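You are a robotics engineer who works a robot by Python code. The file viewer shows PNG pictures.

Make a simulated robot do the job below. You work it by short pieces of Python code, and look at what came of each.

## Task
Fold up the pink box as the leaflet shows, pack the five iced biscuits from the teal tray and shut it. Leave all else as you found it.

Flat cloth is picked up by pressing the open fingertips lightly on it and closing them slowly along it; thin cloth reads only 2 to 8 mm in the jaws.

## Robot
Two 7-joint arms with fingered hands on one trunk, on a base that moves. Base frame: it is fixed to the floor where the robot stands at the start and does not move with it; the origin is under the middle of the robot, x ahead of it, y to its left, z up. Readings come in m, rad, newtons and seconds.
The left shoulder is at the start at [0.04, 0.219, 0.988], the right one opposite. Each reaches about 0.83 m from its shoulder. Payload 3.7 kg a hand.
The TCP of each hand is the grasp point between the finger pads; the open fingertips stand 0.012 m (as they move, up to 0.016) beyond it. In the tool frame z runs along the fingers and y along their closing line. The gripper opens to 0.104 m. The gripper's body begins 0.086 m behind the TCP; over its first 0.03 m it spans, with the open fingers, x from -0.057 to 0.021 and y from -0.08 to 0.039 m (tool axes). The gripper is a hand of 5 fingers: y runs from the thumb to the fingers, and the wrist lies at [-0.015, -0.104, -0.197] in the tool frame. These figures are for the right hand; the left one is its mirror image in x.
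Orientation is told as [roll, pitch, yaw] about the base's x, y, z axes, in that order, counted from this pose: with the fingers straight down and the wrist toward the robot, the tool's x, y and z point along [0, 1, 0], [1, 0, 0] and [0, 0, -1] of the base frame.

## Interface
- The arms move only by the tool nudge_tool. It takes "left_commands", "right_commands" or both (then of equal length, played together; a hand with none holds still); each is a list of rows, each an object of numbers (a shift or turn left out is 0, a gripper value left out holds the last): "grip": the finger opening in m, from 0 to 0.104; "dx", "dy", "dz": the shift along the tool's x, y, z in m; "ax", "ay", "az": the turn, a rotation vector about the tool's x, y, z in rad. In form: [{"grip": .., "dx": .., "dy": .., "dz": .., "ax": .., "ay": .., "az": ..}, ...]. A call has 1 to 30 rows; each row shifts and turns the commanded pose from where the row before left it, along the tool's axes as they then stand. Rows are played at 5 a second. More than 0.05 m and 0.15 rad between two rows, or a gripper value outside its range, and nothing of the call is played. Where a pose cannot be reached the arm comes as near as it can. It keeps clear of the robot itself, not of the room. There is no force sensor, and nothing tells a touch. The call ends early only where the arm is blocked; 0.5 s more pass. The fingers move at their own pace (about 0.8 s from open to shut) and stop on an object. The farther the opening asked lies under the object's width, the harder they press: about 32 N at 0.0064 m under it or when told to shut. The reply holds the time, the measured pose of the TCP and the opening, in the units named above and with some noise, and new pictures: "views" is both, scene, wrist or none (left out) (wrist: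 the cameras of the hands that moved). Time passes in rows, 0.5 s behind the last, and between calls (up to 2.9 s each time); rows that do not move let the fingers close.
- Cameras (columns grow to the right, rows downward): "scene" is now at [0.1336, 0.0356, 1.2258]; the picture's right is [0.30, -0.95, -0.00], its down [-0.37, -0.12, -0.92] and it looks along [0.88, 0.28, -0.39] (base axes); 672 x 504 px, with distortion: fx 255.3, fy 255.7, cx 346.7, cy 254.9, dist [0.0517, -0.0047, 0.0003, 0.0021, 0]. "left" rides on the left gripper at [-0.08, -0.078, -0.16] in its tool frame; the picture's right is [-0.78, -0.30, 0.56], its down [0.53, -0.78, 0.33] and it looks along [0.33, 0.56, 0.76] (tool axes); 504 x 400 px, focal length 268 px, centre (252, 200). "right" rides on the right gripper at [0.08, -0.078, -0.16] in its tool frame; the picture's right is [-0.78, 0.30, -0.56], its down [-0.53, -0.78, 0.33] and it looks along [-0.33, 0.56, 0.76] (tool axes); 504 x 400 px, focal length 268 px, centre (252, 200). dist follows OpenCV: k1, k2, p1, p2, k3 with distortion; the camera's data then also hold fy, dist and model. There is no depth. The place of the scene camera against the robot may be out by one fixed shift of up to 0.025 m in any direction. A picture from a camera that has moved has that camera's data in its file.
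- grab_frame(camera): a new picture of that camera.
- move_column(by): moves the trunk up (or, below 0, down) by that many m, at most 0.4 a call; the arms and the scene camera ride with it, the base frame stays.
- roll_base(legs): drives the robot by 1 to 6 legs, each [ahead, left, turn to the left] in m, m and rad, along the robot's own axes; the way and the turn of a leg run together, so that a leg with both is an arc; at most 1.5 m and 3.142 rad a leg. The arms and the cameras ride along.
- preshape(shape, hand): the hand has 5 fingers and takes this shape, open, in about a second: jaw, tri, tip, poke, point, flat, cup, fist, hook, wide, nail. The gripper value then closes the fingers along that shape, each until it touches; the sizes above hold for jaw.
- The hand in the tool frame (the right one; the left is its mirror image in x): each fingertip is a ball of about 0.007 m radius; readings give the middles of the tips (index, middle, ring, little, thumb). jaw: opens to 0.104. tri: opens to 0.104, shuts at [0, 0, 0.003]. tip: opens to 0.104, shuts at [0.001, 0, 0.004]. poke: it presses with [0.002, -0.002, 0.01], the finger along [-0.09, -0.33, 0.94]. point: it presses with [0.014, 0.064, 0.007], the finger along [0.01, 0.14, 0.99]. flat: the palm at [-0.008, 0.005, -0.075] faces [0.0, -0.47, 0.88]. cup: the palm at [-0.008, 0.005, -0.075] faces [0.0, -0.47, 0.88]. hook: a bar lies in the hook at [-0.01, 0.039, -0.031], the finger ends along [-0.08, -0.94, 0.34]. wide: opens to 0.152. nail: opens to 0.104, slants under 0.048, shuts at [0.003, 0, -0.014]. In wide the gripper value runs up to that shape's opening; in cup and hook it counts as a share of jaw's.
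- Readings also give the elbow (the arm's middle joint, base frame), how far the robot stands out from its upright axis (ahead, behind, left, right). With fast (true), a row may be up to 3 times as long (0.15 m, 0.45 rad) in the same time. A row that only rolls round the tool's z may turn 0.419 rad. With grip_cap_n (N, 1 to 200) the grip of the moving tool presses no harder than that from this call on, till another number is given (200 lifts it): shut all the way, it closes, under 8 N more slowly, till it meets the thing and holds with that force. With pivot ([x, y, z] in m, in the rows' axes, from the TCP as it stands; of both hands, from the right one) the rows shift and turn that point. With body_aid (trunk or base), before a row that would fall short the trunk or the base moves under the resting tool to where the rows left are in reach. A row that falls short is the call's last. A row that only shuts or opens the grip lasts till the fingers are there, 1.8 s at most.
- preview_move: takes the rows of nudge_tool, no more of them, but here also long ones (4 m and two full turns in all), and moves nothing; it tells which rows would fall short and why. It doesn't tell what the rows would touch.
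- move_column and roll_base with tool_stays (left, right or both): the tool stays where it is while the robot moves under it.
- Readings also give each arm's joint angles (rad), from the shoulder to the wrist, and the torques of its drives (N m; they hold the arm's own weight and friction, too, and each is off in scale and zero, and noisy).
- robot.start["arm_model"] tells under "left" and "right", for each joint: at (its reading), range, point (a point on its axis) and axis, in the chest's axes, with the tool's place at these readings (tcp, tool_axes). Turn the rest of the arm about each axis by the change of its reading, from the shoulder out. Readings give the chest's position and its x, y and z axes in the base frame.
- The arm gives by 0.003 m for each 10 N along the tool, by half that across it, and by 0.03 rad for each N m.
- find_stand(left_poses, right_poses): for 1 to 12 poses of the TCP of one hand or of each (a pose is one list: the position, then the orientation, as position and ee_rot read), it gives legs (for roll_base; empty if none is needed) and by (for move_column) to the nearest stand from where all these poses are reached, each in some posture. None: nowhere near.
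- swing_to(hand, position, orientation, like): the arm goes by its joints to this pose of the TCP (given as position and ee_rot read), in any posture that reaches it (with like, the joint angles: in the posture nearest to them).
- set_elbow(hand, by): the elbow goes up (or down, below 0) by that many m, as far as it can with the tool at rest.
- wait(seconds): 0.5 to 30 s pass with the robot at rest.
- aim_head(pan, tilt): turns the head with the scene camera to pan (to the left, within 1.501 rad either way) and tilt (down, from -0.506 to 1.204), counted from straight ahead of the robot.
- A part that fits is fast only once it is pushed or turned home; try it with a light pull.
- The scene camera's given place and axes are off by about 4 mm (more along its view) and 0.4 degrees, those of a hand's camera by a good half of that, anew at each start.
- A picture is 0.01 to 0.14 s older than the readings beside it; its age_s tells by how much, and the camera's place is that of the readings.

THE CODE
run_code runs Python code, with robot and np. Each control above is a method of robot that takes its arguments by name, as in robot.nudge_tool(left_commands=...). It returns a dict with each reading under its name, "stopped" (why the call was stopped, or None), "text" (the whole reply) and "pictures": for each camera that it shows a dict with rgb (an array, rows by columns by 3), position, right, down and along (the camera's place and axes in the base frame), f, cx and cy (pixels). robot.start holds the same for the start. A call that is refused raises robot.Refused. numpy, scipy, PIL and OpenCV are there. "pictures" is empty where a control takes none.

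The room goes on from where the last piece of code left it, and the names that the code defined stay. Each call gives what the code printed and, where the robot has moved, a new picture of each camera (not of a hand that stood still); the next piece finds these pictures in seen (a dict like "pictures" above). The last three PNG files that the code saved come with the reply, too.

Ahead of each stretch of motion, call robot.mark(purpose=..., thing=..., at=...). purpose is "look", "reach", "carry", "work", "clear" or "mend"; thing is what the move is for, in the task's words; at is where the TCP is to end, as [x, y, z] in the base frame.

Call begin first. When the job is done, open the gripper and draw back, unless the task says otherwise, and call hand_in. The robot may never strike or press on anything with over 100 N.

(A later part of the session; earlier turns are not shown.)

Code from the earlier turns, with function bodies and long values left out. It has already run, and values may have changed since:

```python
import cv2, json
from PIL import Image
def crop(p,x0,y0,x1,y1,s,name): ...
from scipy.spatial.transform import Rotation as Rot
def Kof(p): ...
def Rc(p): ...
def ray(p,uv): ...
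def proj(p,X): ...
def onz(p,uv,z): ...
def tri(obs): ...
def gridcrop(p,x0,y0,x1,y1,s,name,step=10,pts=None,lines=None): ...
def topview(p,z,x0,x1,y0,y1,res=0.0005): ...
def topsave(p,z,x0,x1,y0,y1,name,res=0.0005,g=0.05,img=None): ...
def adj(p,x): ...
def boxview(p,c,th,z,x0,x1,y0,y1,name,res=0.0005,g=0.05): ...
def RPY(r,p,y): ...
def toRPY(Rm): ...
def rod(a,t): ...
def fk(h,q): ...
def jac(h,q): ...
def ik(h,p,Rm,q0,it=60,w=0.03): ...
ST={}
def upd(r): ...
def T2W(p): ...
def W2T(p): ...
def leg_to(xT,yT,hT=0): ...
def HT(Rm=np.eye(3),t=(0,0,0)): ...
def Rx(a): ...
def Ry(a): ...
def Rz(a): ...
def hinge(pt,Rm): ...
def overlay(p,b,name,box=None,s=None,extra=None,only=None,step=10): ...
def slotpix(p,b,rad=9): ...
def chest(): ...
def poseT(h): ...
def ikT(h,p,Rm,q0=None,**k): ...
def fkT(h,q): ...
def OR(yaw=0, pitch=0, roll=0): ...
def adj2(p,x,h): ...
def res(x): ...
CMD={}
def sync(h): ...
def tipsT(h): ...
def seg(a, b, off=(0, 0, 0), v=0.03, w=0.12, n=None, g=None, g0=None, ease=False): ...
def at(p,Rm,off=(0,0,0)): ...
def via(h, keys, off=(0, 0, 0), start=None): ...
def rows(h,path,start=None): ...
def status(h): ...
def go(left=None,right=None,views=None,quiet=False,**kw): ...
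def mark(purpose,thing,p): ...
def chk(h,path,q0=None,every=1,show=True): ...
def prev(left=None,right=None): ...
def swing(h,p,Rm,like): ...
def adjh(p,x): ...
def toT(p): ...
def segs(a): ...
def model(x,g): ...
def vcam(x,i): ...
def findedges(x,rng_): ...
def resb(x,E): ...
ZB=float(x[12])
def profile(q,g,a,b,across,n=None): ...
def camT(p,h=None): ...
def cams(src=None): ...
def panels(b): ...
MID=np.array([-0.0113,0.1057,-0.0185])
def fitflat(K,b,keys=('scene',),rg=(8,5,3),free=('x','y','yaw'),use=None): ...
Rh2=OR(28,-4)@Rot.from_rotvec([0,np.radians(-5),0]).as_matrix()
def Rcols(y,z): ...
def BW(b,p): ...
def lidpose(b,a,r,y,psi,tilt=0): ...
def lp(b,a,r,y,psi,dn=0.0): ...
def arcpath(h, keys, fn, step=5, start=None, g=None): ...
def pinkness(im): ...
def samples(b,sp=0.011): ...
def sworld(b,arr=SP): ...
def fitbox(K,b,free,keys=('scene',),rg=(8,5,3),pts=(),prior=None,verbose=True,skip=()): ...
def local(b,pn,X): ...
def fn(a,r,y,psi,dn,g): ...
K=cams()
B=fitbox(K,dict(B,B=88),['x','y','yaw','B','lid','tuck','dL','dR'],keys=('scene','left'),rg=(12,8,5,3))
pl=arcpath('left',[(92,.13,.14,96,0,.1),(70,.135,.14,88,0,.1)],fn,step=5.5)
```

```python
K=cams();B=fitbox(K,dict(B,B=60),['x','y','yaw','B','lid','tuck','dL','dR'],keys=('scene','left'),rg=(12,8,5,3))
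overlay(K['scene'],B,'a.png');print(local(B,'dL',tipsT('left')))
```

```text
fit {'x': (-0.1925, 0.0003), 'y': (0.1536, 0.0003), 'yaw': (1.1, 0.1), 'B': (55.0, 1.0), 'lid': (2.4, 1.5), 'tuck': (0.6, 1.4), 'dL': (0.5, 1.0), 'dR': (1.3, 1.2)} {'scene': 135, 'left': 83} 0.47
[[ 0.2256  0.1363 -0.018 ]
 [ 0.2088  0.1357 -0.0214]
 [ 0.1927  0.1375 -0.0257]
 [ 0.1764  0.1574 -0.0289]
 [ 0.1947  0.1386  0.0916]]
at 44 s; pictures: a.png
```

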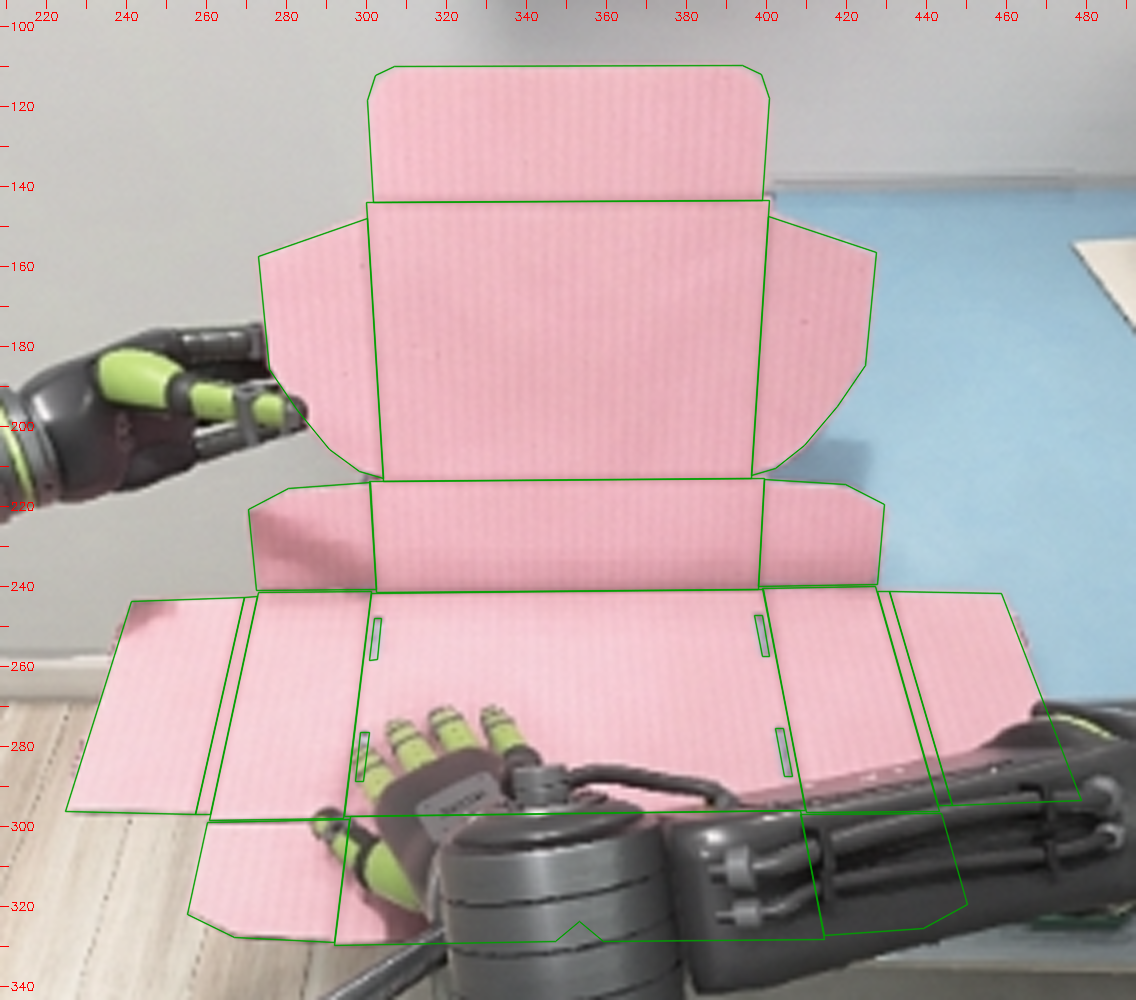

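```python
pl=arcpath('left',[(70,.135,.14,88,0,.1),(42,.145,.145,76,0,.1)],fn,step=5.6)
mark('clear','pink box: back wall and lid',pl[-1][0])
go(left=pl,views='both')
```

```text
t 45.5 chest z 1.1295
left p [-0.0136  0.3029  0.92  ] err [-2.5348  0.8912  0.3594] rot [-0.2  0.2  0.1] grip 0.0981 
  q [0.677, 0.564, -0.478, 1.265, 1.716, -0.859, 1.337] tq [13.75, 5.31, 5.0, 3.71, 0.81, 0.32, 0.24] 
  tips [[-0.0062, 0.0567, 0.0034], [0.0109, 0.0563, 0.0034], [0.0275, 0.057, 0.001], [0.0434, 0.0563, -0.0194], [0.0001, -0.0571, 0.0022]]
at 45 s; pictures: scene, left
```

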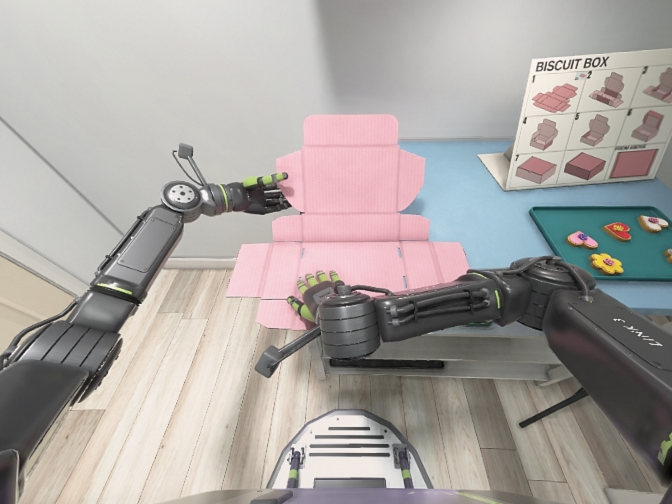

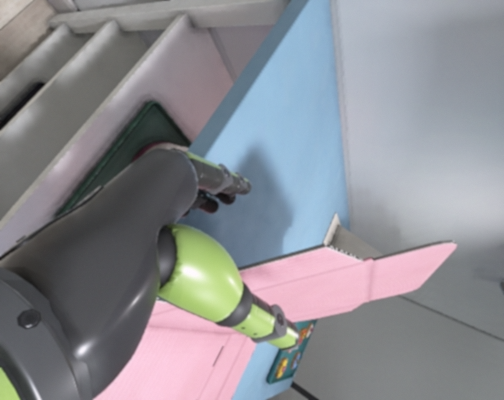

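```python
K=cams();B=fitbox(K,dict(B,B=38),['x','y','yaw','B','lid','tuck','dL','dR'],keys=('scene','left'),rg=(14,8,5,3))
overlay(K['scene'],B,'a.png');print(local(B,'dL',tipsT('left')));overlay(K['left'],B,'c.png',box=(100,60,504,400),s=3,extra=tipsT('left'))
```

```text
fit {'x': (-0.1928, 0.0003), 'y': (0.1538, 0.0003), 'yaw': (0.9, 0.1), 'B': (49.8, 0.8), 'lid': (0.2, 1.1), 'tuck': (0.3, 1.0), 'dL': (-0.4, 0.7), 'dR': (0.9, 1.0)} {'scene': 134, 'left': 66} 0.45
[[ 0.2173  0.1449 -0.0746]
 [ 0.201   0.1406 -0.0718]
 [ 0.1844  0.1388 -0.0702]
 [ 0.1642  0.1546 -0.0665]
 [ 0.2272  0.1437  0.039 ]]
at 45 s; pictures: a.png, c.png
```

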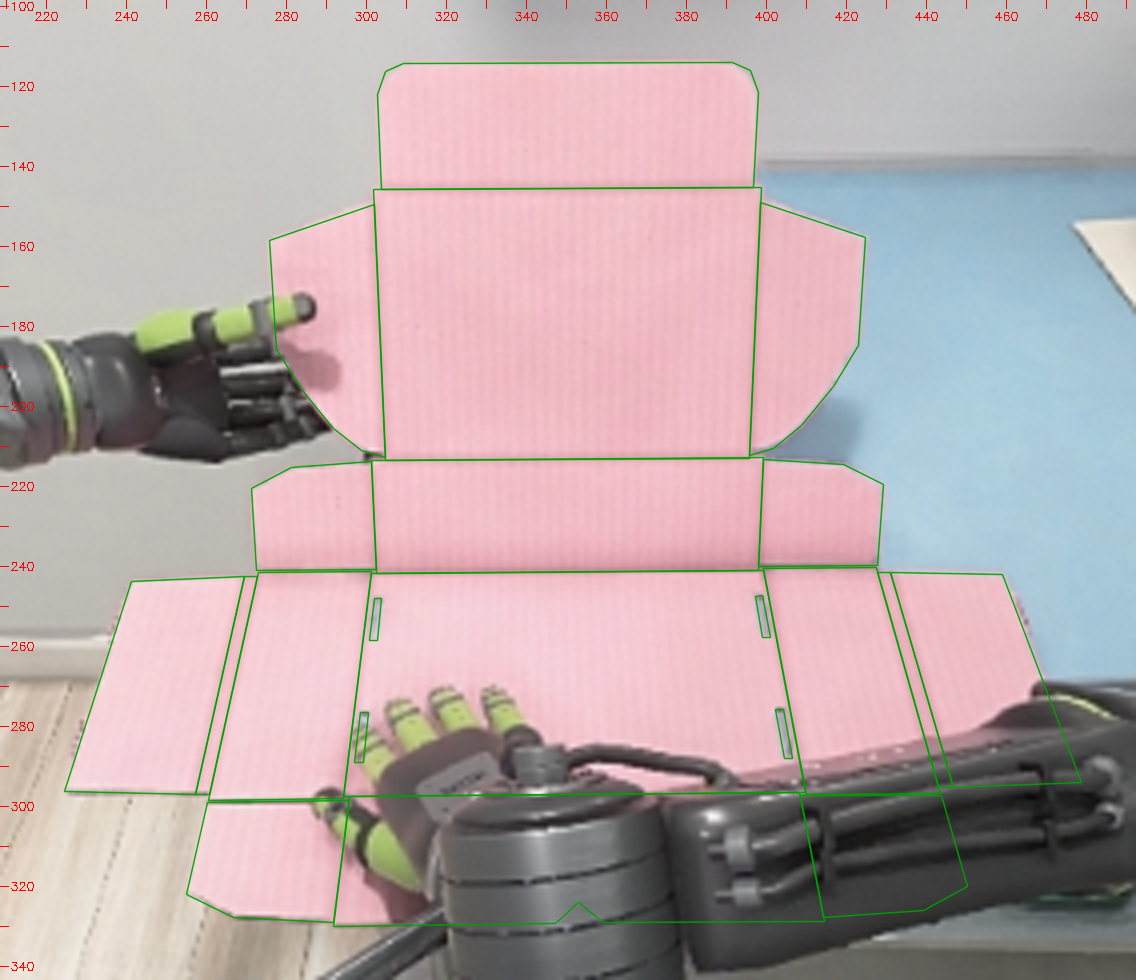

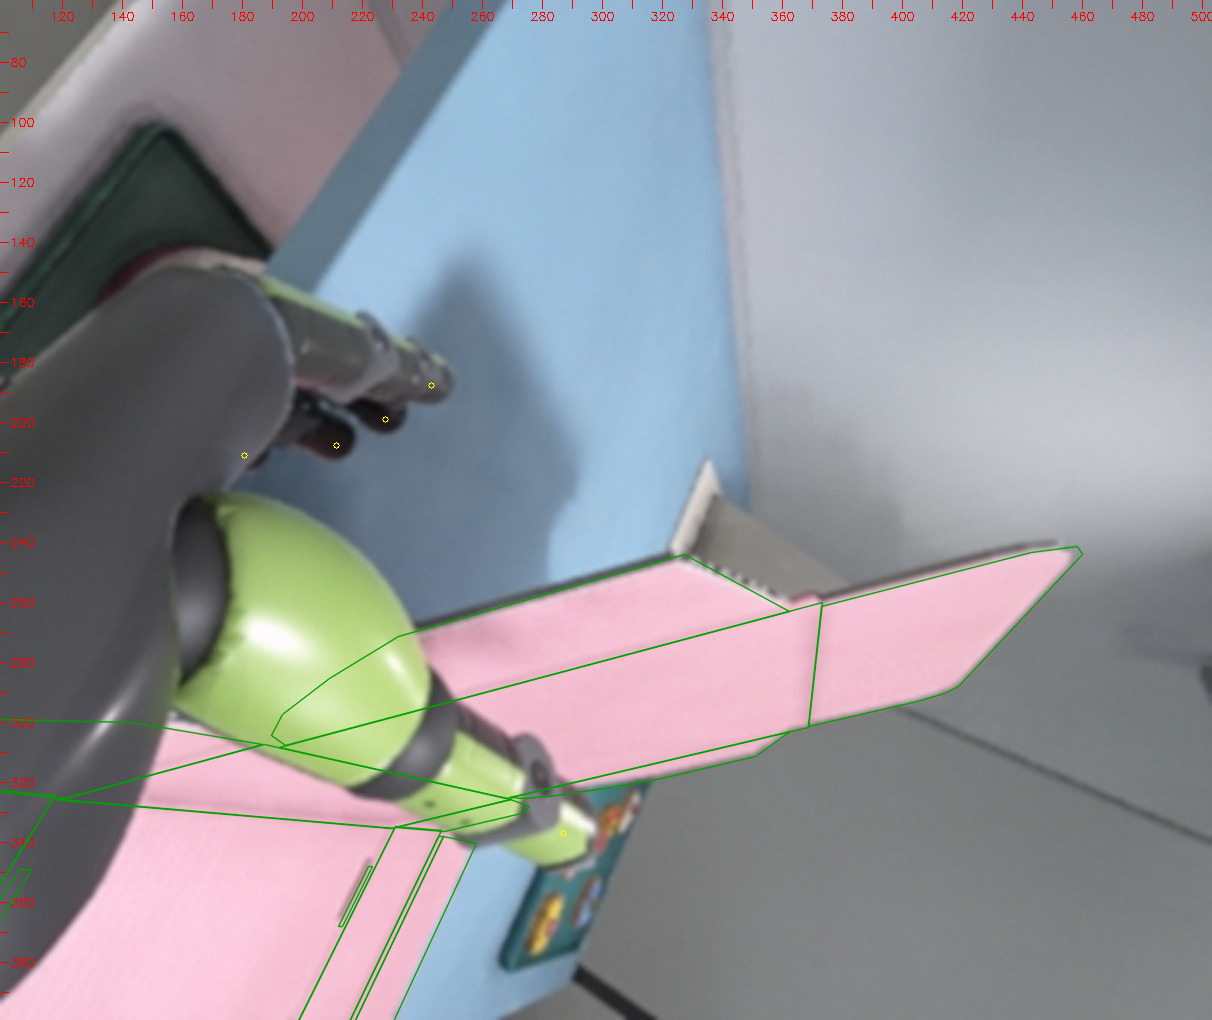

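```python
HIST=[]
def snap(src=None):
    K=cams(src);HIST.append(dict(t=ST['time_s'],K=K,pose={h:poseT(h) for h in('left','right')},tips={h:np.array(ST[h+'_fingertips']) for h in('left','right')}));return K
def jawtips(g):
    t=g/0.104;a=np.array([[0.006,0.007,0.004],[-0.011,0.007,0.004],[-0.027,0.008,0],[-0.042,0.01,-0.012],[0,-0.008,0.003]]);b=np.array([[0.006,0.059,0.003],[-0.011,0.059,0.004],[-0.028,0.06,0],[-0.043,0.057,-0.019],[0,-0.06,0.002]])
    return a+(b-a)*t
FLAT=np.array([[0.0117,0.0945,-0.021],[-0.0113,0.1057,-0.0185],[-0.0334,0.0979,-0.0233],[-0.0536,0.0731,-0.0333],[0.0401,0.0564,-0.0468]])
MCP=np.array([[0.008,0.024,-0.072],[-0.011,0.027,-0.070],[-0.029,0.024,-0.073],[-0.046,0.017,-0.079]]);CMC=np.array([0.006,-0.033,-0.106])
WR=np.array([-0.015,-0.104,-0.197]);HA=np.array([0,0.6037,0.7972]);FLG=WR+0.08*HA
def handsph(tips,h):
    o=[];lab=[]
    def cap(a,b,r0,r1,n,l):
        for t in np.linspace(0,1,n):o.append([*(a+(b-a)*t),r0+(r1-r0)*t]);lab.append(l)
    for i in range(4):
        a,b=MCP[i],tips[i];Ln=[.084,.094,.087,.073][i];d=np.linalg.norm(b-a);u=(b-a)/d;w=np.cross(u,[1,0,0]);w/=np.linalg.norm(w)
        pip=(a+b)/2+w*np.sqrt(max(0,(Ln/2)**2-(d/2)**2))*0.8
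        cap(a,pip,.0095,.0085,5,'f%d'%i);cap(pip,pip+(b-pip)*.7,.0085,.0072,4,'f%d'%i);o.append([*b,.007]);lab.append('tip%d'%i)
        cap(a-HA*.008,FLG+[(a[0]+.019)*.6,0,0],.013,.02,6,'palm')
    b=tips[4];u=(b-CMC)/np.linalg.norm(b-CMC);w=-np.cross(u,[1,0,0]);w/=np.linalg.norm(w);m=CMC+(b-CMC)*.48+w*(0.014 if b[1]<0.02 else 0)
    cap(CMC,m,.017,.012,5,'thumb');cap(m,m+(b-m)*.8,.010,.008,5,'thumb');o.append([*b,.0075]);lab.append('tip4')
    cap(FLG,WR,.03,.048,4,'wrist');cam=np.array([.08,-.078,-.16])-.014*np.array([-.33,.56,.76]);cap(cam,cam,.024,.024,1,'cam');cap(cam,WR+.04*HA,.01,.01,5,'cam')
    o=np.array(o)
    if h=='left':o[:,0]*=-1
    return o,np.array(lab)
def handW(h,pose,tips):
    s,lab=handsph(tips,h);s=s.copy();s[:,:3]=pose[0]+s[:,:3]@pose[1].T;return s,lab
def polydist(Q,pts):
    a=pts;b=np.roll(pts,-1,0);d=b-a;t=np.clip(((Q[:,None,:2]-a)*d).sum(-1)/(d*d).sum(-1),0,1);e=np.linalg.norm(Q[:,None,:2]-a-t[...,None]*d,axis=-1).min(1)
    x,y=Q[:,0:1],Q[:,1:2];ins=(((a[:,1]>y)!=(b[:,1]>y))&(x<d[:,0]*(y-a[:,1])/(d[:,1]+1e-12)+a[:,0])).sum(1)%2==1
    return np.hypot(np.where(ins,0,e),Q[:,2]+.00075)-.00075
def clear(h,pose,tips,b,n=4,other=None,ign=()):
    s,lab=handW(h,pose,tips);panels(b);res=[]
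    for k,(Mx,pts) in panels.FR.items():
        if k.startswith('slot'):continue
        d=polydist((s[:,:3]-Mx[:3,3])@Mx[:3,:3],pts)-s[:,3]
        for l in set(lab):res.append((d[lab==l].min(),l,k))
    lo=np.array([-.28,-.72,ZB-.035]);hi=np.array([.355,.289,ZB-.0015]);d=np.linalg.norm(np.maximum(np.maximum(lo-s[:,:3],s[:,:3]-hi),0),axis=1)-s[:,3];j=d.argmin();res.append((d[j],lab[j],'table'))
    if other is not None:
        s2,l2=other;d=np.linalg.norm(s[:,None,:3]-s2[None,:,:3],axis=-1)-s[:,3:]-s2[:,3];j,k=np.unravel_index(d.argmin(),d.shape);res.append((d[j,k],lab[j],'other-'+l2[k]))
    res=[r for r in res if not any(re.fullmatch(a,r[1]) and re.fullmatch(c_,r[2]) for a,c_ in ign)];res.sort()
    return res[:n]
import re
def fmt(res): return '  '.join('%s/%s %.0f'%(l,k,d*1000) for d,l,k in res)
def drawhand(p,h,pose,tips,box,s,name):
    sp,lab=handW(h,pose,tips);gridcrop(p,*box,s,name);im=np.array(Image.open(name));uv=proj(p,sp[:,:3]);dd=(sp[:,:3]-p['position'])@p['along']
    for (u,v),r_,d in zip(uv,sp[:,3],dd):cv2.circle(im,(int((u-box[0]+.5)*s),int((v-box[1]+.5)*s)),int(r_/d*p['f']*s),(255,255,0),1)
    Image.fromarray(im).save(name)
K=snap();drawhand(K['scene'],'left',poseT('left'),jawtips(.098),(150,130,310,240),7,'a.png');drawhand(K['scene'],'right',poseT('right'),FLAT,(240,255,400,385),7,'b.png')
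LM=np.array([0.011,0.057,0.0034])
def push_lid(a,r,y,chi,psi=90,gap=0.0):
    ar=np.radians(a);er=np.array([np.cos(ar),0,np.sin(ar)]);no=np.array([np.sin(ar),0,-np.cos(ar)]);ey=np.array([0,1,0.]);c_,s_=np.cos(np.radians(chi)),np.sin(np.radians(chi))
    Rm=Rot.from_rotvec(no*np.radians(psi-90)).as_matrix()@Rcols(c_*no-s_*ey,-c_*ey-s_*no)
    return at(BW(B,np.array([.0764,y,0])+r*er+no*(0.0085+gap)),Rz(B['yaw'])@Rm,LM)
q=None;oth=handW('right',poseT('right'),FLAT)
for k in[(50,.125,.105,32,84,.004),(70,.125,.105,33,88,0),(90,.122,.103,36,90,0),(110,.115,.102,48,90,0),(128,.11,.10,62,90,0),(150,.10,.10,80,90,0),(176,.095,.10,95,90,0)]:
    ps=push_lid(*k);q,ep,er,mg,el=ikT('left',*ps,q);print(k[0],q.round(2),round(ep,3),round(mg,2),ps[1][:,2].round(2),fmt(clear('left',ps,jawtips(.098),dict(B,B=k[0]),5,oth,ign=[('tip[012]|f[012]','lid')])))
```

```text
50 [ 0.88  0.32 -0.23  0.61  1.97 -1.56  0.61] 0.0 0.45 [-0.34 -0.85  0.41] tip0/dL 4  tip1/dL 4  tip2/dL 6  f0/dL 8  f1/dL 11
70 [ 0.74  0.38 -0.2   0.94  1.99 -1.55  0.44] 0.0 0.46 [-0.49 -0.85  0.21] tip0/dL 0  tip1/dL 0  tip2/dL 2  f0/dL 4  f1/dL 7
90 [ 0.64  0.43 -0.21  1.14  2.04 -1.55  0.17] 0.0 0.46 [-0.57 -0.82  0.  ] tip1/dL 1  tip0/dL 1  tip2/dL 3  f0/dL 4  f1/dL 8
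110 [ 0.73  0.5  -0.41  1.07  2.15 -1.67 -0.25] 0.0 0.33 [-0.69 -0.68 -0.25] tip1/dL 2  tip0/dL 2  tip2/dL 4  f0/dL 7  f1/dL 10
128 [ 0.87  0.59 -0.7   1.08  2.19 -1.71 -0.59] 0.0 0.3 [-0.69 -0.48 -0.54] tip1/dL 3  tip0/dL 3  tip2/dL 5  f0/dL 9  f1/dL 12
150 [ 1.03  0.7  -0.99  1.31  2.06 -1.58 -0.81] 0.0 0.42 [-0.49 -0.18 -0.85] tip1/dL 3  tip0/dL 4  tip2/dL 6  tip2/B 11  f0/dL 12
176 [ 1.06  0.84 -1.14  1.76  1.68 -1.3  -0.75] 0.0 0.71 [-0.07  0.09 -0.99] tip0/other-f1 0  tip1/dL 3  tip0/dL 4  tip2/dL 7  tip2/B 7
at 45 s; pictures: a.png, b.png
```

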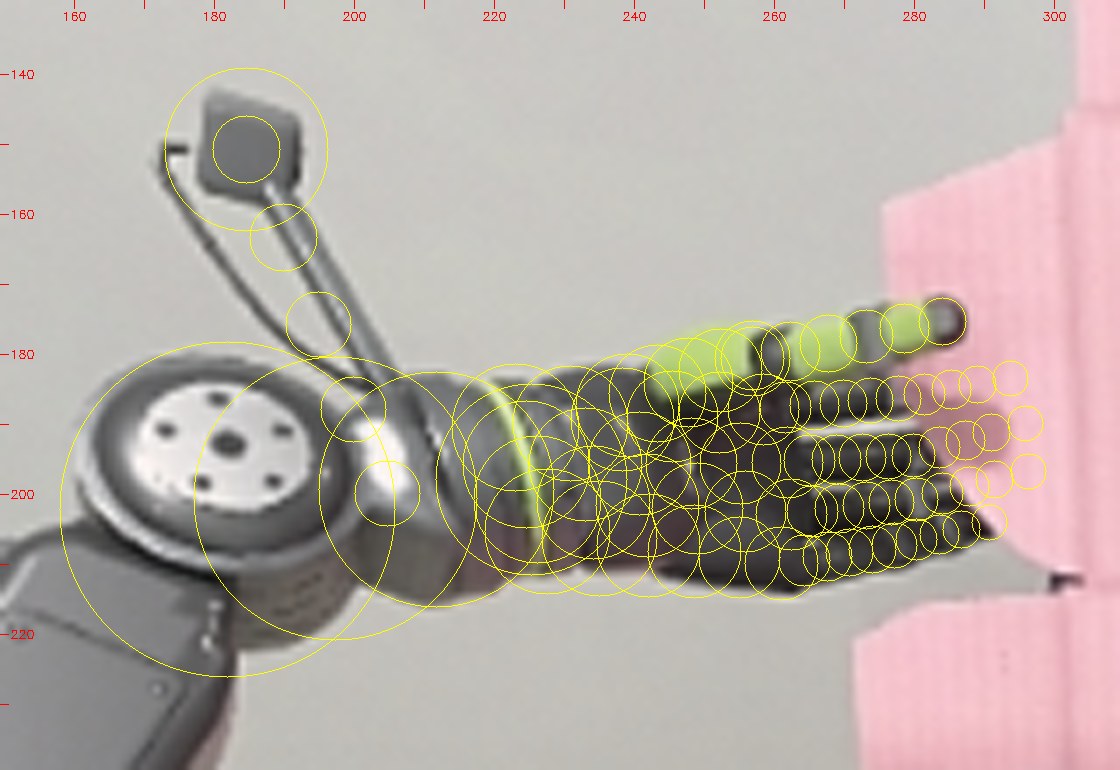

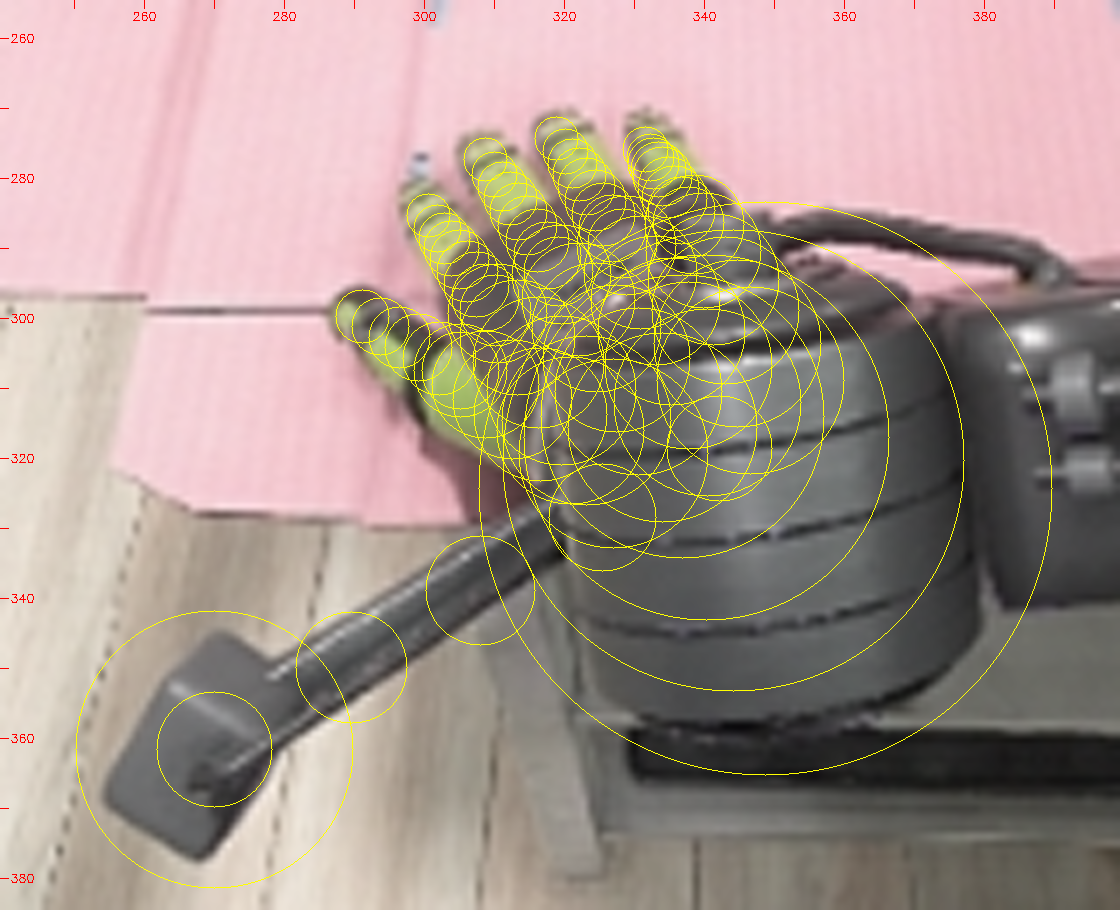

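```python
def fnl(a,r,y,chi,psi,gap):
    p,Rm=push_lid(a,r,y,chi,psi,gap);return p,Rm,0.098
k0=(50,.125,.107,28,80,.006)
pl=seg(CMD['left'],push_lid(*k0),LM,n=5,g=0.098);al=[50]*5
keys=[k0,(70,.125,.105,32,86,0),(90,.122,.103,36,88,0),(110,.115,.102,48,88,0),(124,.11,.10,58,88,0)]
a1=arcpath('left',keys,fnl,step=5);pl+=a1;al+=list(np.linspace(50,110,13)[1:])+list(np.linspace(110,124,4)[1:])
n0=len(pl)
a2=arcpath('left',[(124,.11,.10,58,88,0),(132,.108,.10,64,88,0)],fnl,step=1)+arcpath('left',[(132,.108,.10,64,88,0),(152,.10,.10,80,90,0)],fnl,step=4)
pl+=a2;al+=list(np.linspace(124,132,9)[1:])+list(np.linspace(132,152,6)[1:])
Rr1=OR(45,4);Rr2=OR(55,15)
pr=[(*CMD['right'],None)]*n0+via('right',[(BW(B,(-0.04,0.085,0.02)),Rh2,dict(n=1)),(BW(B,(-0.085,-0.06,0.03)),Rr1,dict(v=0.035)),(BW(B,(-0.13,-0.25,0.04)),Rr2,dict(v=0.035))],MID)
print(len(pl),len(pr))
for i in list(range(0,5))+list(range(n0-2,len(pl))):
    b=dict(B,B=al[i]);pR=pr[min(i,len(pr)-1)]
    print(i,al[i],fmt(clear('left',pl[i],jawtips(.098),b,3,handW('right',pR,FLAT),ign=[('tip[012]|f[012]','lid|dL')] if i>4 else ())),'|',fmt(clear('right',pR,FLAT,b,2,ign=[('.*','base|table|F|s.|eF.')])))
chk('right',pr[n0:],every=3);prev(right=pr[n0:]);prev(left=pl)
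```

```text
33 32
0 50 palm/eBL 27  tip3/table 29  f3/eBL 30 | tip4/rL 71  tip0/rL 74
1 50 palm/eBL 24  f3/eBL 26  tip3/table 33 | tip4/rL 71  tip0/rL 74
2 50 palm/eBL 20  f3/eBL 23  f0/dL 28 | tip4/rL 71  tip0/rL 74
3 50 tip1/dL 17  palm/eBL 17  tip1/lid 18 | tip4/rL 71  tip0/rL 74
4 50 tip1/lid 5  tip1/dL 5  tip0/dL 6 | tip4/rL 71  tip0/rL 74
18 119.33333333333333 tip3/dL 16  tip3/lid 17  tip3/B 19 | tip4/rL 71  tip0/rL 74
19 124.0 tip3/dL 17  tip3/lid 18  tip3/B 19 | tip4/rL 71  tip0/rL 74
20 125.0 tip3/dL 17  tip3/lid 18  tip3/B 19 | tip2/lid 70  tip2/B 72
21 126.0 tip3/dL 18  tip3/lid 18  tip2/B 19 | tip2/lid 74  tip3/lid 75
22 127.0 tip3/dL 18  tip3/lid 18  tip2/B 19 | tip2/lid 78  tip3/lid 78
23 128.0 tip3/dL 18  tip3/lid 18  tip2/B 19 | tip3/lid 81  tip2/lid 81
24 129.0 tip3/dL 18  tip3/lid 18  tip2/B 19 | tip3/lid 83  f3/lid 84
25 130.0 tip3/dL 18  tip2/B 18  tip3/lid 18 | f3/rR 79  tip3/rR 79
26 131.0 tip2/B 18  tip3/dL 18  tip3/lid 19 | tip3/rR 55  f3/rR 58
27 132.0 tip2/B 18  tip3/dL 19  tip3/lid 19 | tip3/rR 41  tip3/iR 44
28 136.0 tip2/B 16  tip3/dL 19  tip3/lid 19 | tip2/rR 39  tip2/iR 42
29 140.0 tip2/B 15  tip3/dL 20  tip3/lid 20 | tip2/iR 43  tip2/rR 43
30 144.0 tip2/B 14  tip2/eBL 20  tip3/lid 20 | tip2/iR 49  tip3/iR 53
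31 148.0 tip2/B 12  tip2/eBL 19  f2/B 21 | tip2/iR 56  tip1/iR 63
32 152.0 tip2/B 11  tip2/eBL 18  f2/B 20 | tip2/iR 56  tip1/iR 63
0 [-0.333  0.197  0.831] [ 1.13  0.24 -1.59  2.22  0.57 -1.72  1.35] err 0.000 0.00 mg 0.29 [-0.32 -0.12  1.  ]
3 [-0.349  0.094  0.829] [ 1.16  0.76 -1.69  2.51  0.45 -1.33  1.18] err 0.006 0.02 mg 0.00 [-0.38 -0.27  1.03]
6 [-0.363 -0.007  0.825] [ 1.04  1.38 -1.66  2.51  0.51 -0.71  0.73] err 0.030 0.06 mg 0.00 [-0.54 -0.37  1.09]
9 [-0.376 -0.106  0.82 ] [ 0.68  1.78 -1.43  2.39  1.71 -0.15 -0.69] err 0.000 0.00 mg 0.12 [-0.63 -0.38  1.17]
11 [-0.384 -0.172  0.817] [ 1.36  1.92 -2.01  2.18  2.42 -0.51 -1.55] err 0.000 0.00 mg 0.33 [-0.7  -0.37  1.14]
right hand would fall short: row 4, 5, 6, 7, 8, 9, 10, 11, 12 (row 4: joint 4 at its end (1 is at the shoulder); short by 0.009 m and 0.017 rad; another posture of the arm reaches the last pose; with body_aid the robot looks for a place from which the rows are in reach)
right fingertips at the last pose, as now bent (base frame): [[0.46, -0.049, 0.864], [0.484, -0.048, 0.863], [0.502, -0.065, 0.864], [0.514, -0.095, 0.87], [0.418, -0.082, 0.876]]
every row is in reach
left fingertips at the last pose, as now bent (base frame): [[0.508, 0.32, 0.908], [0.521, 0.322, 0.898], [0.534, 0.327, 0.89], [0.556, 0.34, 0.893], [0.464, 0.419, 0.875]]
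at 45 s; pictures: scene
```

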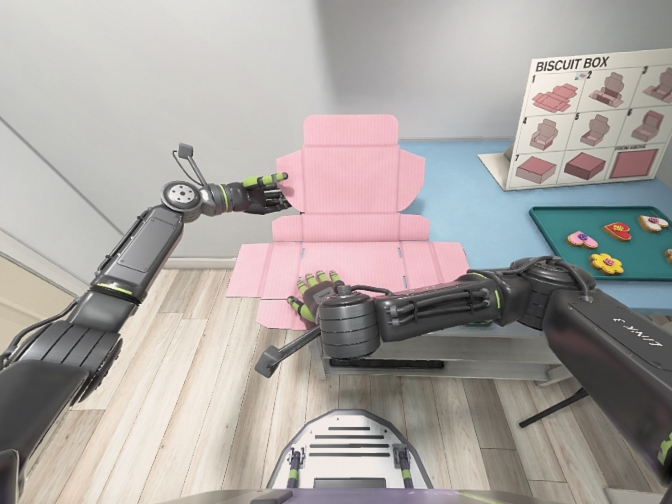

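```python
Rr1=OR(45,10);Rr2=OR(58,14)
prr=via('right',[(BW(B,(-0.03,0.085,0.018)),Rh2,dict(n=1)),(BW(B,(-0.035,-0.05,0.022)),Rr1,dict(v=0.038)),(BW(B,(-0.06,-0.25,0.035)),Rr2,dict(v=0.038))],MID)
pr=[(*CMD['right'],None)]*n0+prr
for i in range(n0,len(pl)):
    pR=pr[min(i,len(pr)-1)];print(i,al[i],fmt(clear('right',pR,FLAT,dict(B,B=al[i]+5),2,ign=[('.*','base|table|F|[sri][LR]|eF.')])),'|',fmt(clear('right',pR,FLAT,B,1)))
chk('right',prr,every=3);t=robot.preview_move(right_commands=rows('right',prr))['text'];print(t)
```

```text
20 125.0 wrist/tuck 54  tip2/lid 56 | tip1/base 11
21 126.0 wrist/tuck 53  tip2/lid 54 | tip1/base 12
22 127.0 wrist/tuck 52  tip2/lid 52 | tip1/base 13
23 128.0 tip3/lid 51  tip2/lid 51 | tip1/base 14
24 129.0 tip3/lid 48  tip3/dR 48 | tip1/base 15
25 130.0 tip3/dR 46  f3/dR 47 | tip1/base 17
26 131.0 tip3/dR 47  tip2/dR 47 | tip1/base 19
27 132.0 tip2/dR 48  f2/dR 50 | tip1/sR 22
28 136.0 tip1/dR 52  tip2/dR 53 | tip1/sR 24
29 140.0 tip1/dR 60  f1/dR 68 | tip1/iR 26
30 144.0 tip1/dR 82  tip0/dR 86 | tip1/iR 28
31 148.0 tip1/dR 78  tip0/dR 81 | tip1/iR 28
32 152.0 tip1/dR 76  tip0/dR 76 | tip1/iR 28
0 [-0.323  0.197  0.829] [ 1.13  0.25 -1.58  2.19  0.57 -1.69  1.32] err 0.000 0.00 mg 0.32 [-0.32 -0.12  1.  ]
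3 [-0.311  0.078  0.813] [ 1.07  0.92 -1.64  2.43  0.37 -1.05  1.03] err 0.000 0.00 mg 0.08 [-0.42 -0.3   1.03]
6 [-0.308 -0.032  0.81 ] [ 1.07  1.4  -1.68  2.34  0.72 -0.4   0.45] err 0.000 0.00 mg 0.17 [-0.54 -0.37  1.09]
9 [-0.31  -0.139  0.813] [ 1.09  1.64 -1.68  2.1   2.26 -0.4  -1.23] err 0.000 0.00 mg 0.41 [-0.61 -0.38  1.13]
10 [-0.31  -0.174  0.814] [ 1.15  1.67 -1.72  1.99  2.48 -0.53 -1.49] err 0.000 0.00 mg 0.39 [-0.62 -0.38  1.13]
every row is in reach
right fingertips at the last pose, as now bent (base frame): [[0.528, -0.032, 0.859], [0.552, -0.03, 0.858], [0.571, -0.046, 0.86], [0.584, -0.075, 0.866], [0.487, -0.067, 0.872]]
at 45 s; pictures: scene
```

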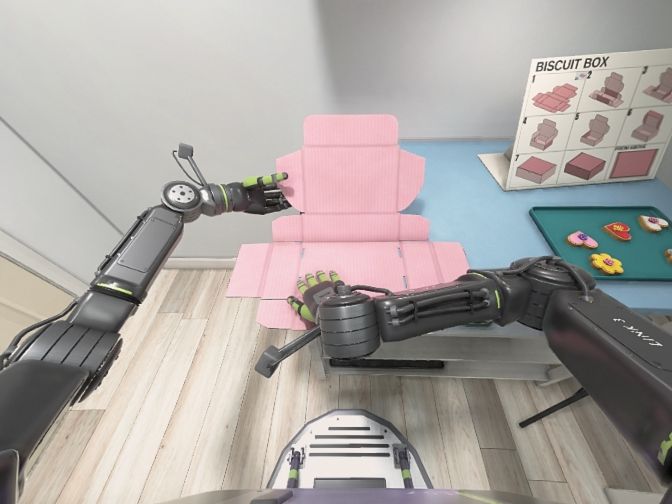

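```python
Rr1=OR(30,4);Rr2=OR(30,0)
prr=via('right',[(BW(B,(-0.026,0.085,0.017)),Rh2,dict(n=1)),(BW(B,(-0.02,-0.05,0.018)),Rr1,dict(v=0.038)),(BW(B,(-0.03,-0.27,0.03)),Rr2,dict(v=0.038))],MID)
chk('right',prr,every=2)
pl=seg(CMD['left'],push_lid(*k0),LM,n=5,g=0.098)+arcpath('left',keys[:-1]+[(130,.108,.10,62,88,0)],fnl,step=5);n0=len(pl)
al=list(np.linspace(130,135,11)[1:])
pl+=arcpath('left',[(130,.108,.10,62,88,0),(135,.106,.10,66,88,0)],fnl,step=.5)+arcpath('left',[(135,.106,.10,66,88,0),(153,.10,.10,80,90,0)],fnl,step=4.5)
for i,pR in enumerate(prr):print(i,fmt(clear('right',pR,FLAT,dict(B,B=al[min(i,9)]+5),2,ign=[('.*','base|table|F|[sri][LR]|eF.')])))
t=robot.preview_move(right_commands=rows('right',prr))['text'];print(t[:60],n0,len(pl))
if t.startswith('every'):
    mark('work','pink box: back wall and lid',pl[-1][0])
    go(left=pl[:n0-3],quiet=True)
    go(left=pl[n0-3:],right=[(*CMD['right'],None)]*3+prr,views='both')
```

```text
0 [-0.319  0.197  0.828] [ 1.13  0.25 -1.57  2.18  0.57 -1.68  1.3 ] err 0.000 0.00 mg 0.33 [-0.32 -0.12  1.  ]
2 [-0.314  0.129  0.821] [ 1.15  0.56 -1.65  2.36  0.47 -1.48  1.3 ] err 0.000 0.00 mg 0.15 [-0.35 -0.22  1.01]
4 [-0.308  0.061  0.815] [ 1.07  0.91 -1.63  2.45  0.37 -1.2   1.19] err 0.000 0.00 mg 0.06 [-0.42 -0.3   1.03]
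6 [-0.31  -0.012  0.821] [ 1.05  1.22 -1.58  2.49  0.49 -0.98  1.01] err 0.000 0.00 mg 0.03 [-0.49 -0.36  1.07]
8 [-0.313 -0.086  0.828] [ 1.05  1.5  -1.54  2.44  0.72 -0.74  0.73] err 0.000 0.00 mg 0.07 [-0.56 -0.38  1.11]
10 [-0.316 -0.16   0.834] [ 1.02  1.7  -1.48  2.33  1.11 -0.57  0.3 ] err 0.000 0.00 mg 0.18 [-0.62 -0.38  1.14]
0 wrist/tuck 27  palm/lid 38
1 wrist/tuck 27  palm/lid 39
2 wrist/tuck 27  palm/lid 39
3 wrist/tuck 31  palm/lid 40
4 tip2/lid 39  palm/dR 40
5 palm/dR 36  f3/dR 38
6 tip2/dR 36  f2/dR 37
7 tip1/dR 42  f1/dR 43
8 f0/dR 54  tip0/dR 54
9 tip0/dR 69  tip1/eBR 71
10 tip4/dR 96  tip0/dR 96
every row is in reach
right fingertips at the last pose, as  21 35
t 53.3 chest z 1.1288
left p [-0.2172  0.309   0.8811] err [-0.2613 -1.1984  6.3526] rot [-1.  -0.1  0.1] grip 0.0957 
  q [0.817, 0.574, -0.565, 1.386, 1.792, -1.763, -0.731] tq [9.3, 4.37, 1.17, 1.43, -0.87, -0.49, 0.31] 
  tips [[-0.0056, 0.0562, 0.0022], [0.0084, 0.0576, 0.003], [0.0276, 0.0562, -0.0001], [0.042, 0.0533, -0.0167], [0.0001, -0.0571, 0.0022]]
right p [-0.3165 -0.1581  0.8322] err [-0.9567  1.6488 -1.9166] rot [ 0.  -0.1  0.1] grip 0.0 
  q [0.991, 1.702, -1.452, 2.342, 1.091, -0.565, 0.309] tq [4.78, 4.62, 7.38, 2.04, -0.21, 0.82, -0.23] 
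  tips [[0.0115, 0.0964, -0.0238], [-0.0105, 0.1061, -0.0186], [-0.0329, 0.0967, -0.0241], [-0.0545, 0.0761, -0.0359], [0.0401, 0.0564, -0.0468]]
at 53 s; pictures: scene, right, left
```

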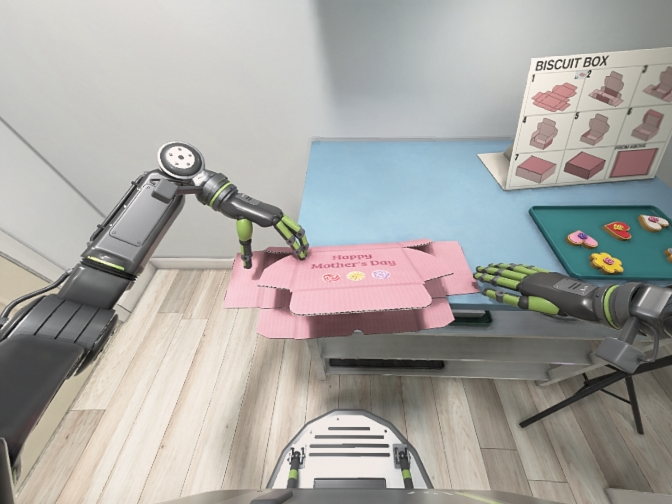

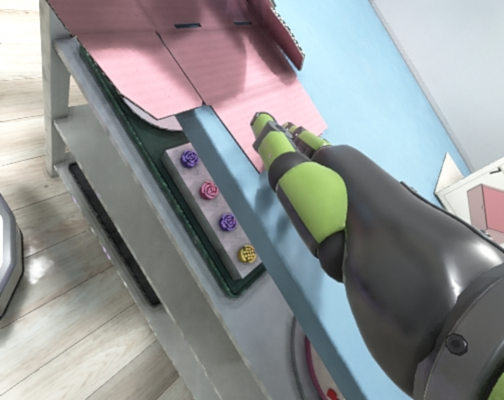

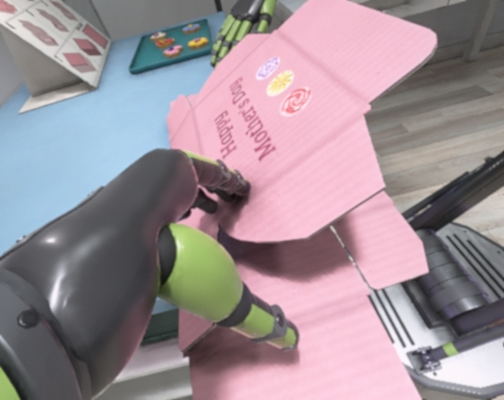

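```python
K=snap();Bs=dict(B)
B=fitbox(K,dict(B,x=-0.208,y=0.15,yaw=4,B=145,lid=10),['x','y','yaw','B','lid','tuck','dL','dR'],keys=('scene','left','right'),rg=(12,8,5,3))
overlay(K['scene'],B,'a.png');print(local(B,'lid',tipsT('left')));overlay(K['left'],B,'c.png',box=(100,0,504,400),s=3,extra=tipsT('left'));overlay(K['right'],B,'b.png',box=(0,0,400,250),s=3)
```

```text
fit {'x': (-0.2045, 0.0001), 'y': (0.1527, 0.0003), 'yaw': (4.4, 0.1), 'B': (138.0, 0.8), 'lid': (15.5, 1.2), 'tuck': (-1.4, 2.2), 'dL': (4.3, 14.3), 'dR': (0.6, 1.2)} {'scene': 151, 'left': 67, 'right': 32} 0.56
[[ 0.1829  0.1014 -0.0068]
 [ 0.169   0.099  -0.0062]
 [ 0.1497  0.0997 -0.0088]
 [ 0.1349  0.1044 -0.0246]
 [ 0.1706  0.2126  0.0117]]
at 53 s; pictures: a.png, c.png, b.png
```

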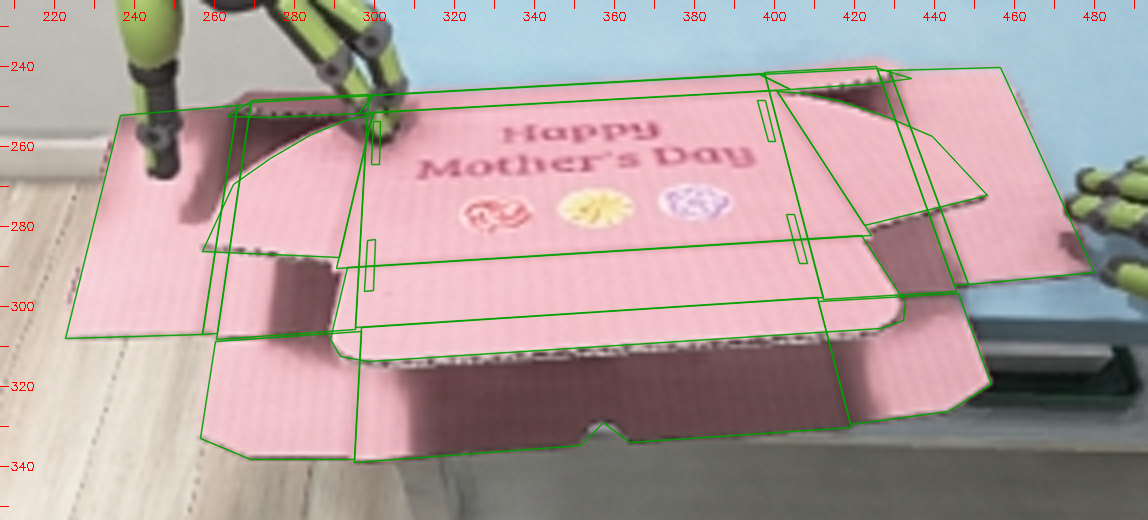

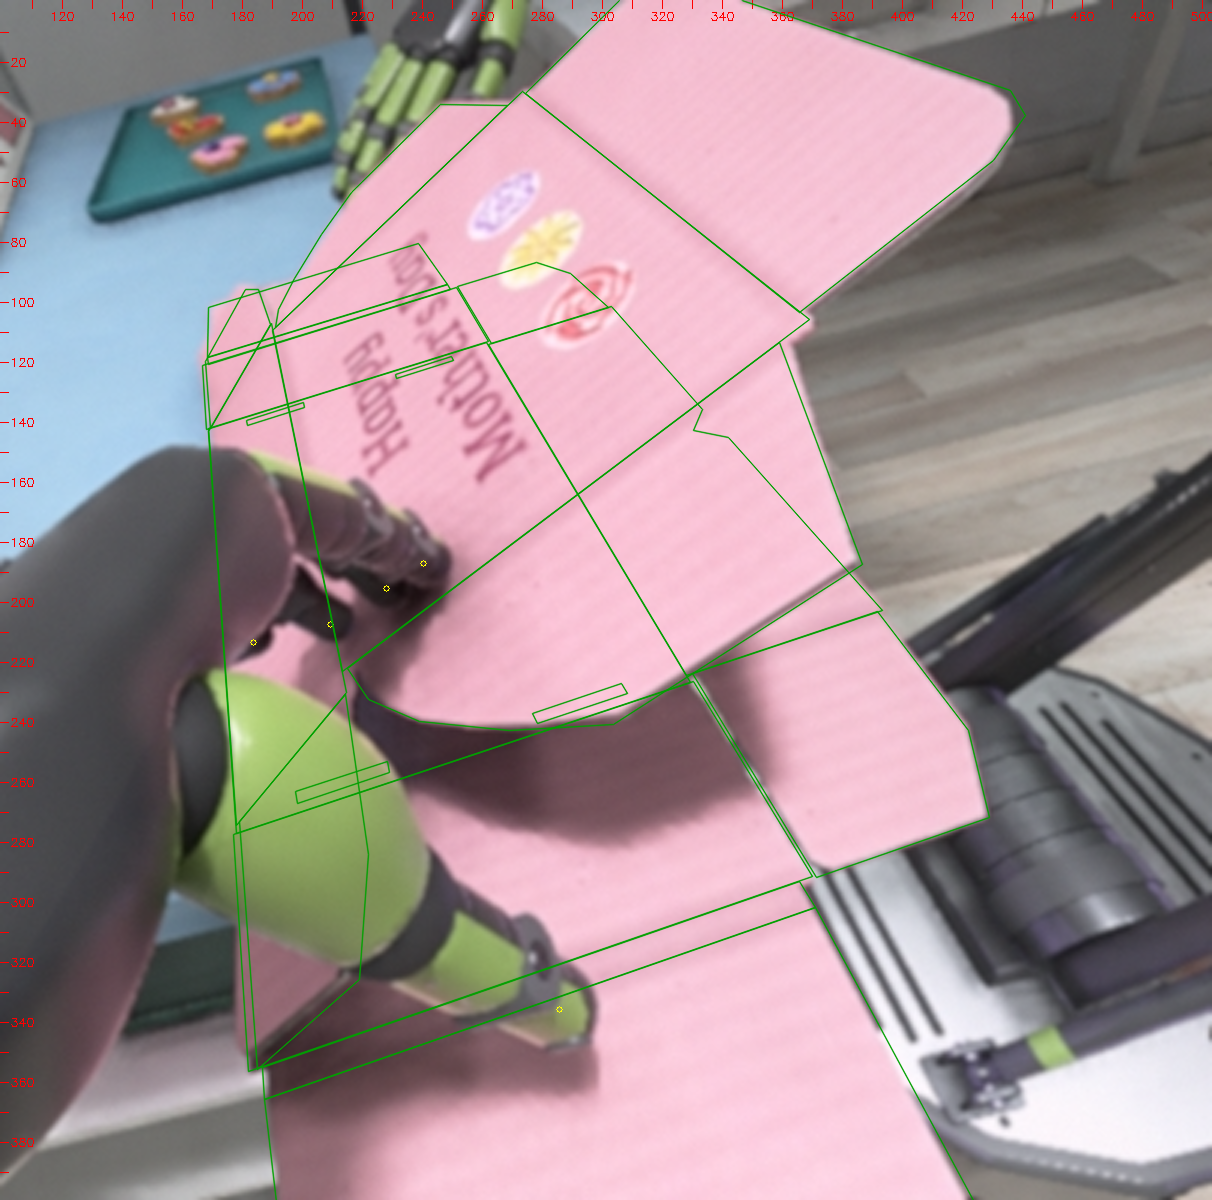

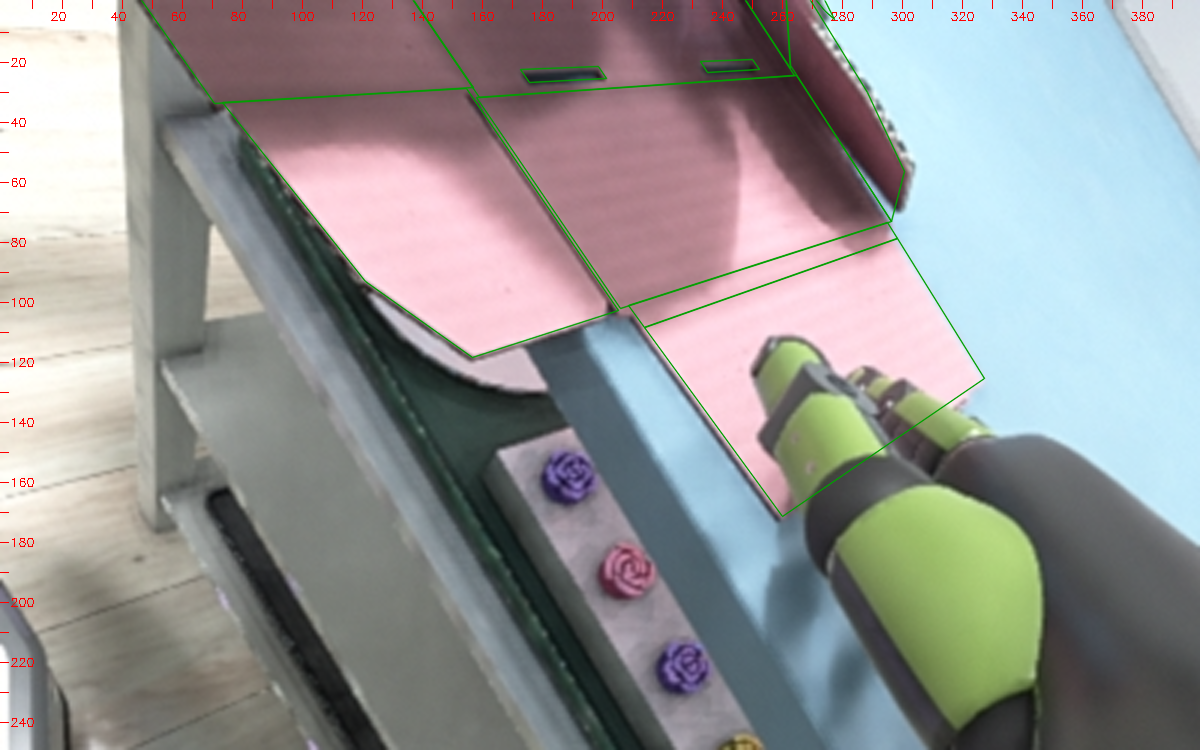

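```python
pl=[(CMD['left'][0]+[0.001,0,0.004],CMD['left'][1],0.098)]
Ra=OR(30,-4)@Rot.from_rotvec([0,np.radians(-5),0]).as_matrix()
pr=via('right',[(BW(B,(-0.01,-0.215,0.014)),Ra,dict(n=3)),(BW(B,(-0.01,-0.215,-0.001)),Ra,dict(n=3))],MID)
print(fmt(clear('right',pr[-1],FLAT,B,3,ign=[('.*','table|[sri]R')])))
mark('work','pink box: back wall and lid',pl[-1][0])
go(left=pl,right=pr)
r=upd(robot.wait(seconds=8));status('left')
```

```text
tip4/eFR 19  thumb/eFR 25  f0/eFR 31
t 55.3 chest z 1.1271
left p [-0.2171  0.3081  0.8823] err [-1.1621 -2.047   3.5526] rot [-0.4 -0.   0.1] grip 0.0955 
  q [0.826, 0.572, -0.571, 1.386, 1.787, -1.768, -0.721] tq [11.47, 5.66, 3.33, 2.15, 0.29, -0.61, 0.32] 
  tips [[-0.0056, 0.0562, 0.0022], [0.0107, 0.0553, 0.0037], [0.0276, 0.0562, -0.0001], [0.042, 0.0533, -0.0167], [0.0001, -0.0571, 0.0022]]
right p [-0.2941 -0.1059  0.8099] err [1.2544 1.5372 0.2773] rot [ 0.5 -1.2  0.1] grip 0.0 
  q [0.97, 1.431, -1.435, 2.374, 0.738, -0.848, 0.648] tq [5.11, 4.1, 5.37, 1.36, 0.12, -0.1, -0.41] 
  tips [[0.0115, 0.0964, -0.0238], [-0.0112, 0.1078, -0.0231], [-0.0329, 0.0967, -0.0241], [-0.0545, 0.0761, -0.0359], [0.0401, 0.0564, -0.0468]]
left p [-0.2176  0.3087  0.8827] err [-1.6486 -1.5147  3.9526] rot [-0.3  0.1 -0.1] grip 0.0955 
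  q [0.826, 0.572, -0.571, 1.386, 1.787, -1.77, -0.723] tq [11.69, 4.81, 3.41, 2.02, 0.38, -0.23, 0.35] 
  tips [[-0.0056, 0.0562, 0.0022], [0.01, 0.0555, 0.0035], [0.0276, 0.0562, -0.0001], [0.042, 0.0533, -0.0167], [0.0001, -0.0571, 0.0022]]
at 63 s; pictures: scene, right
```

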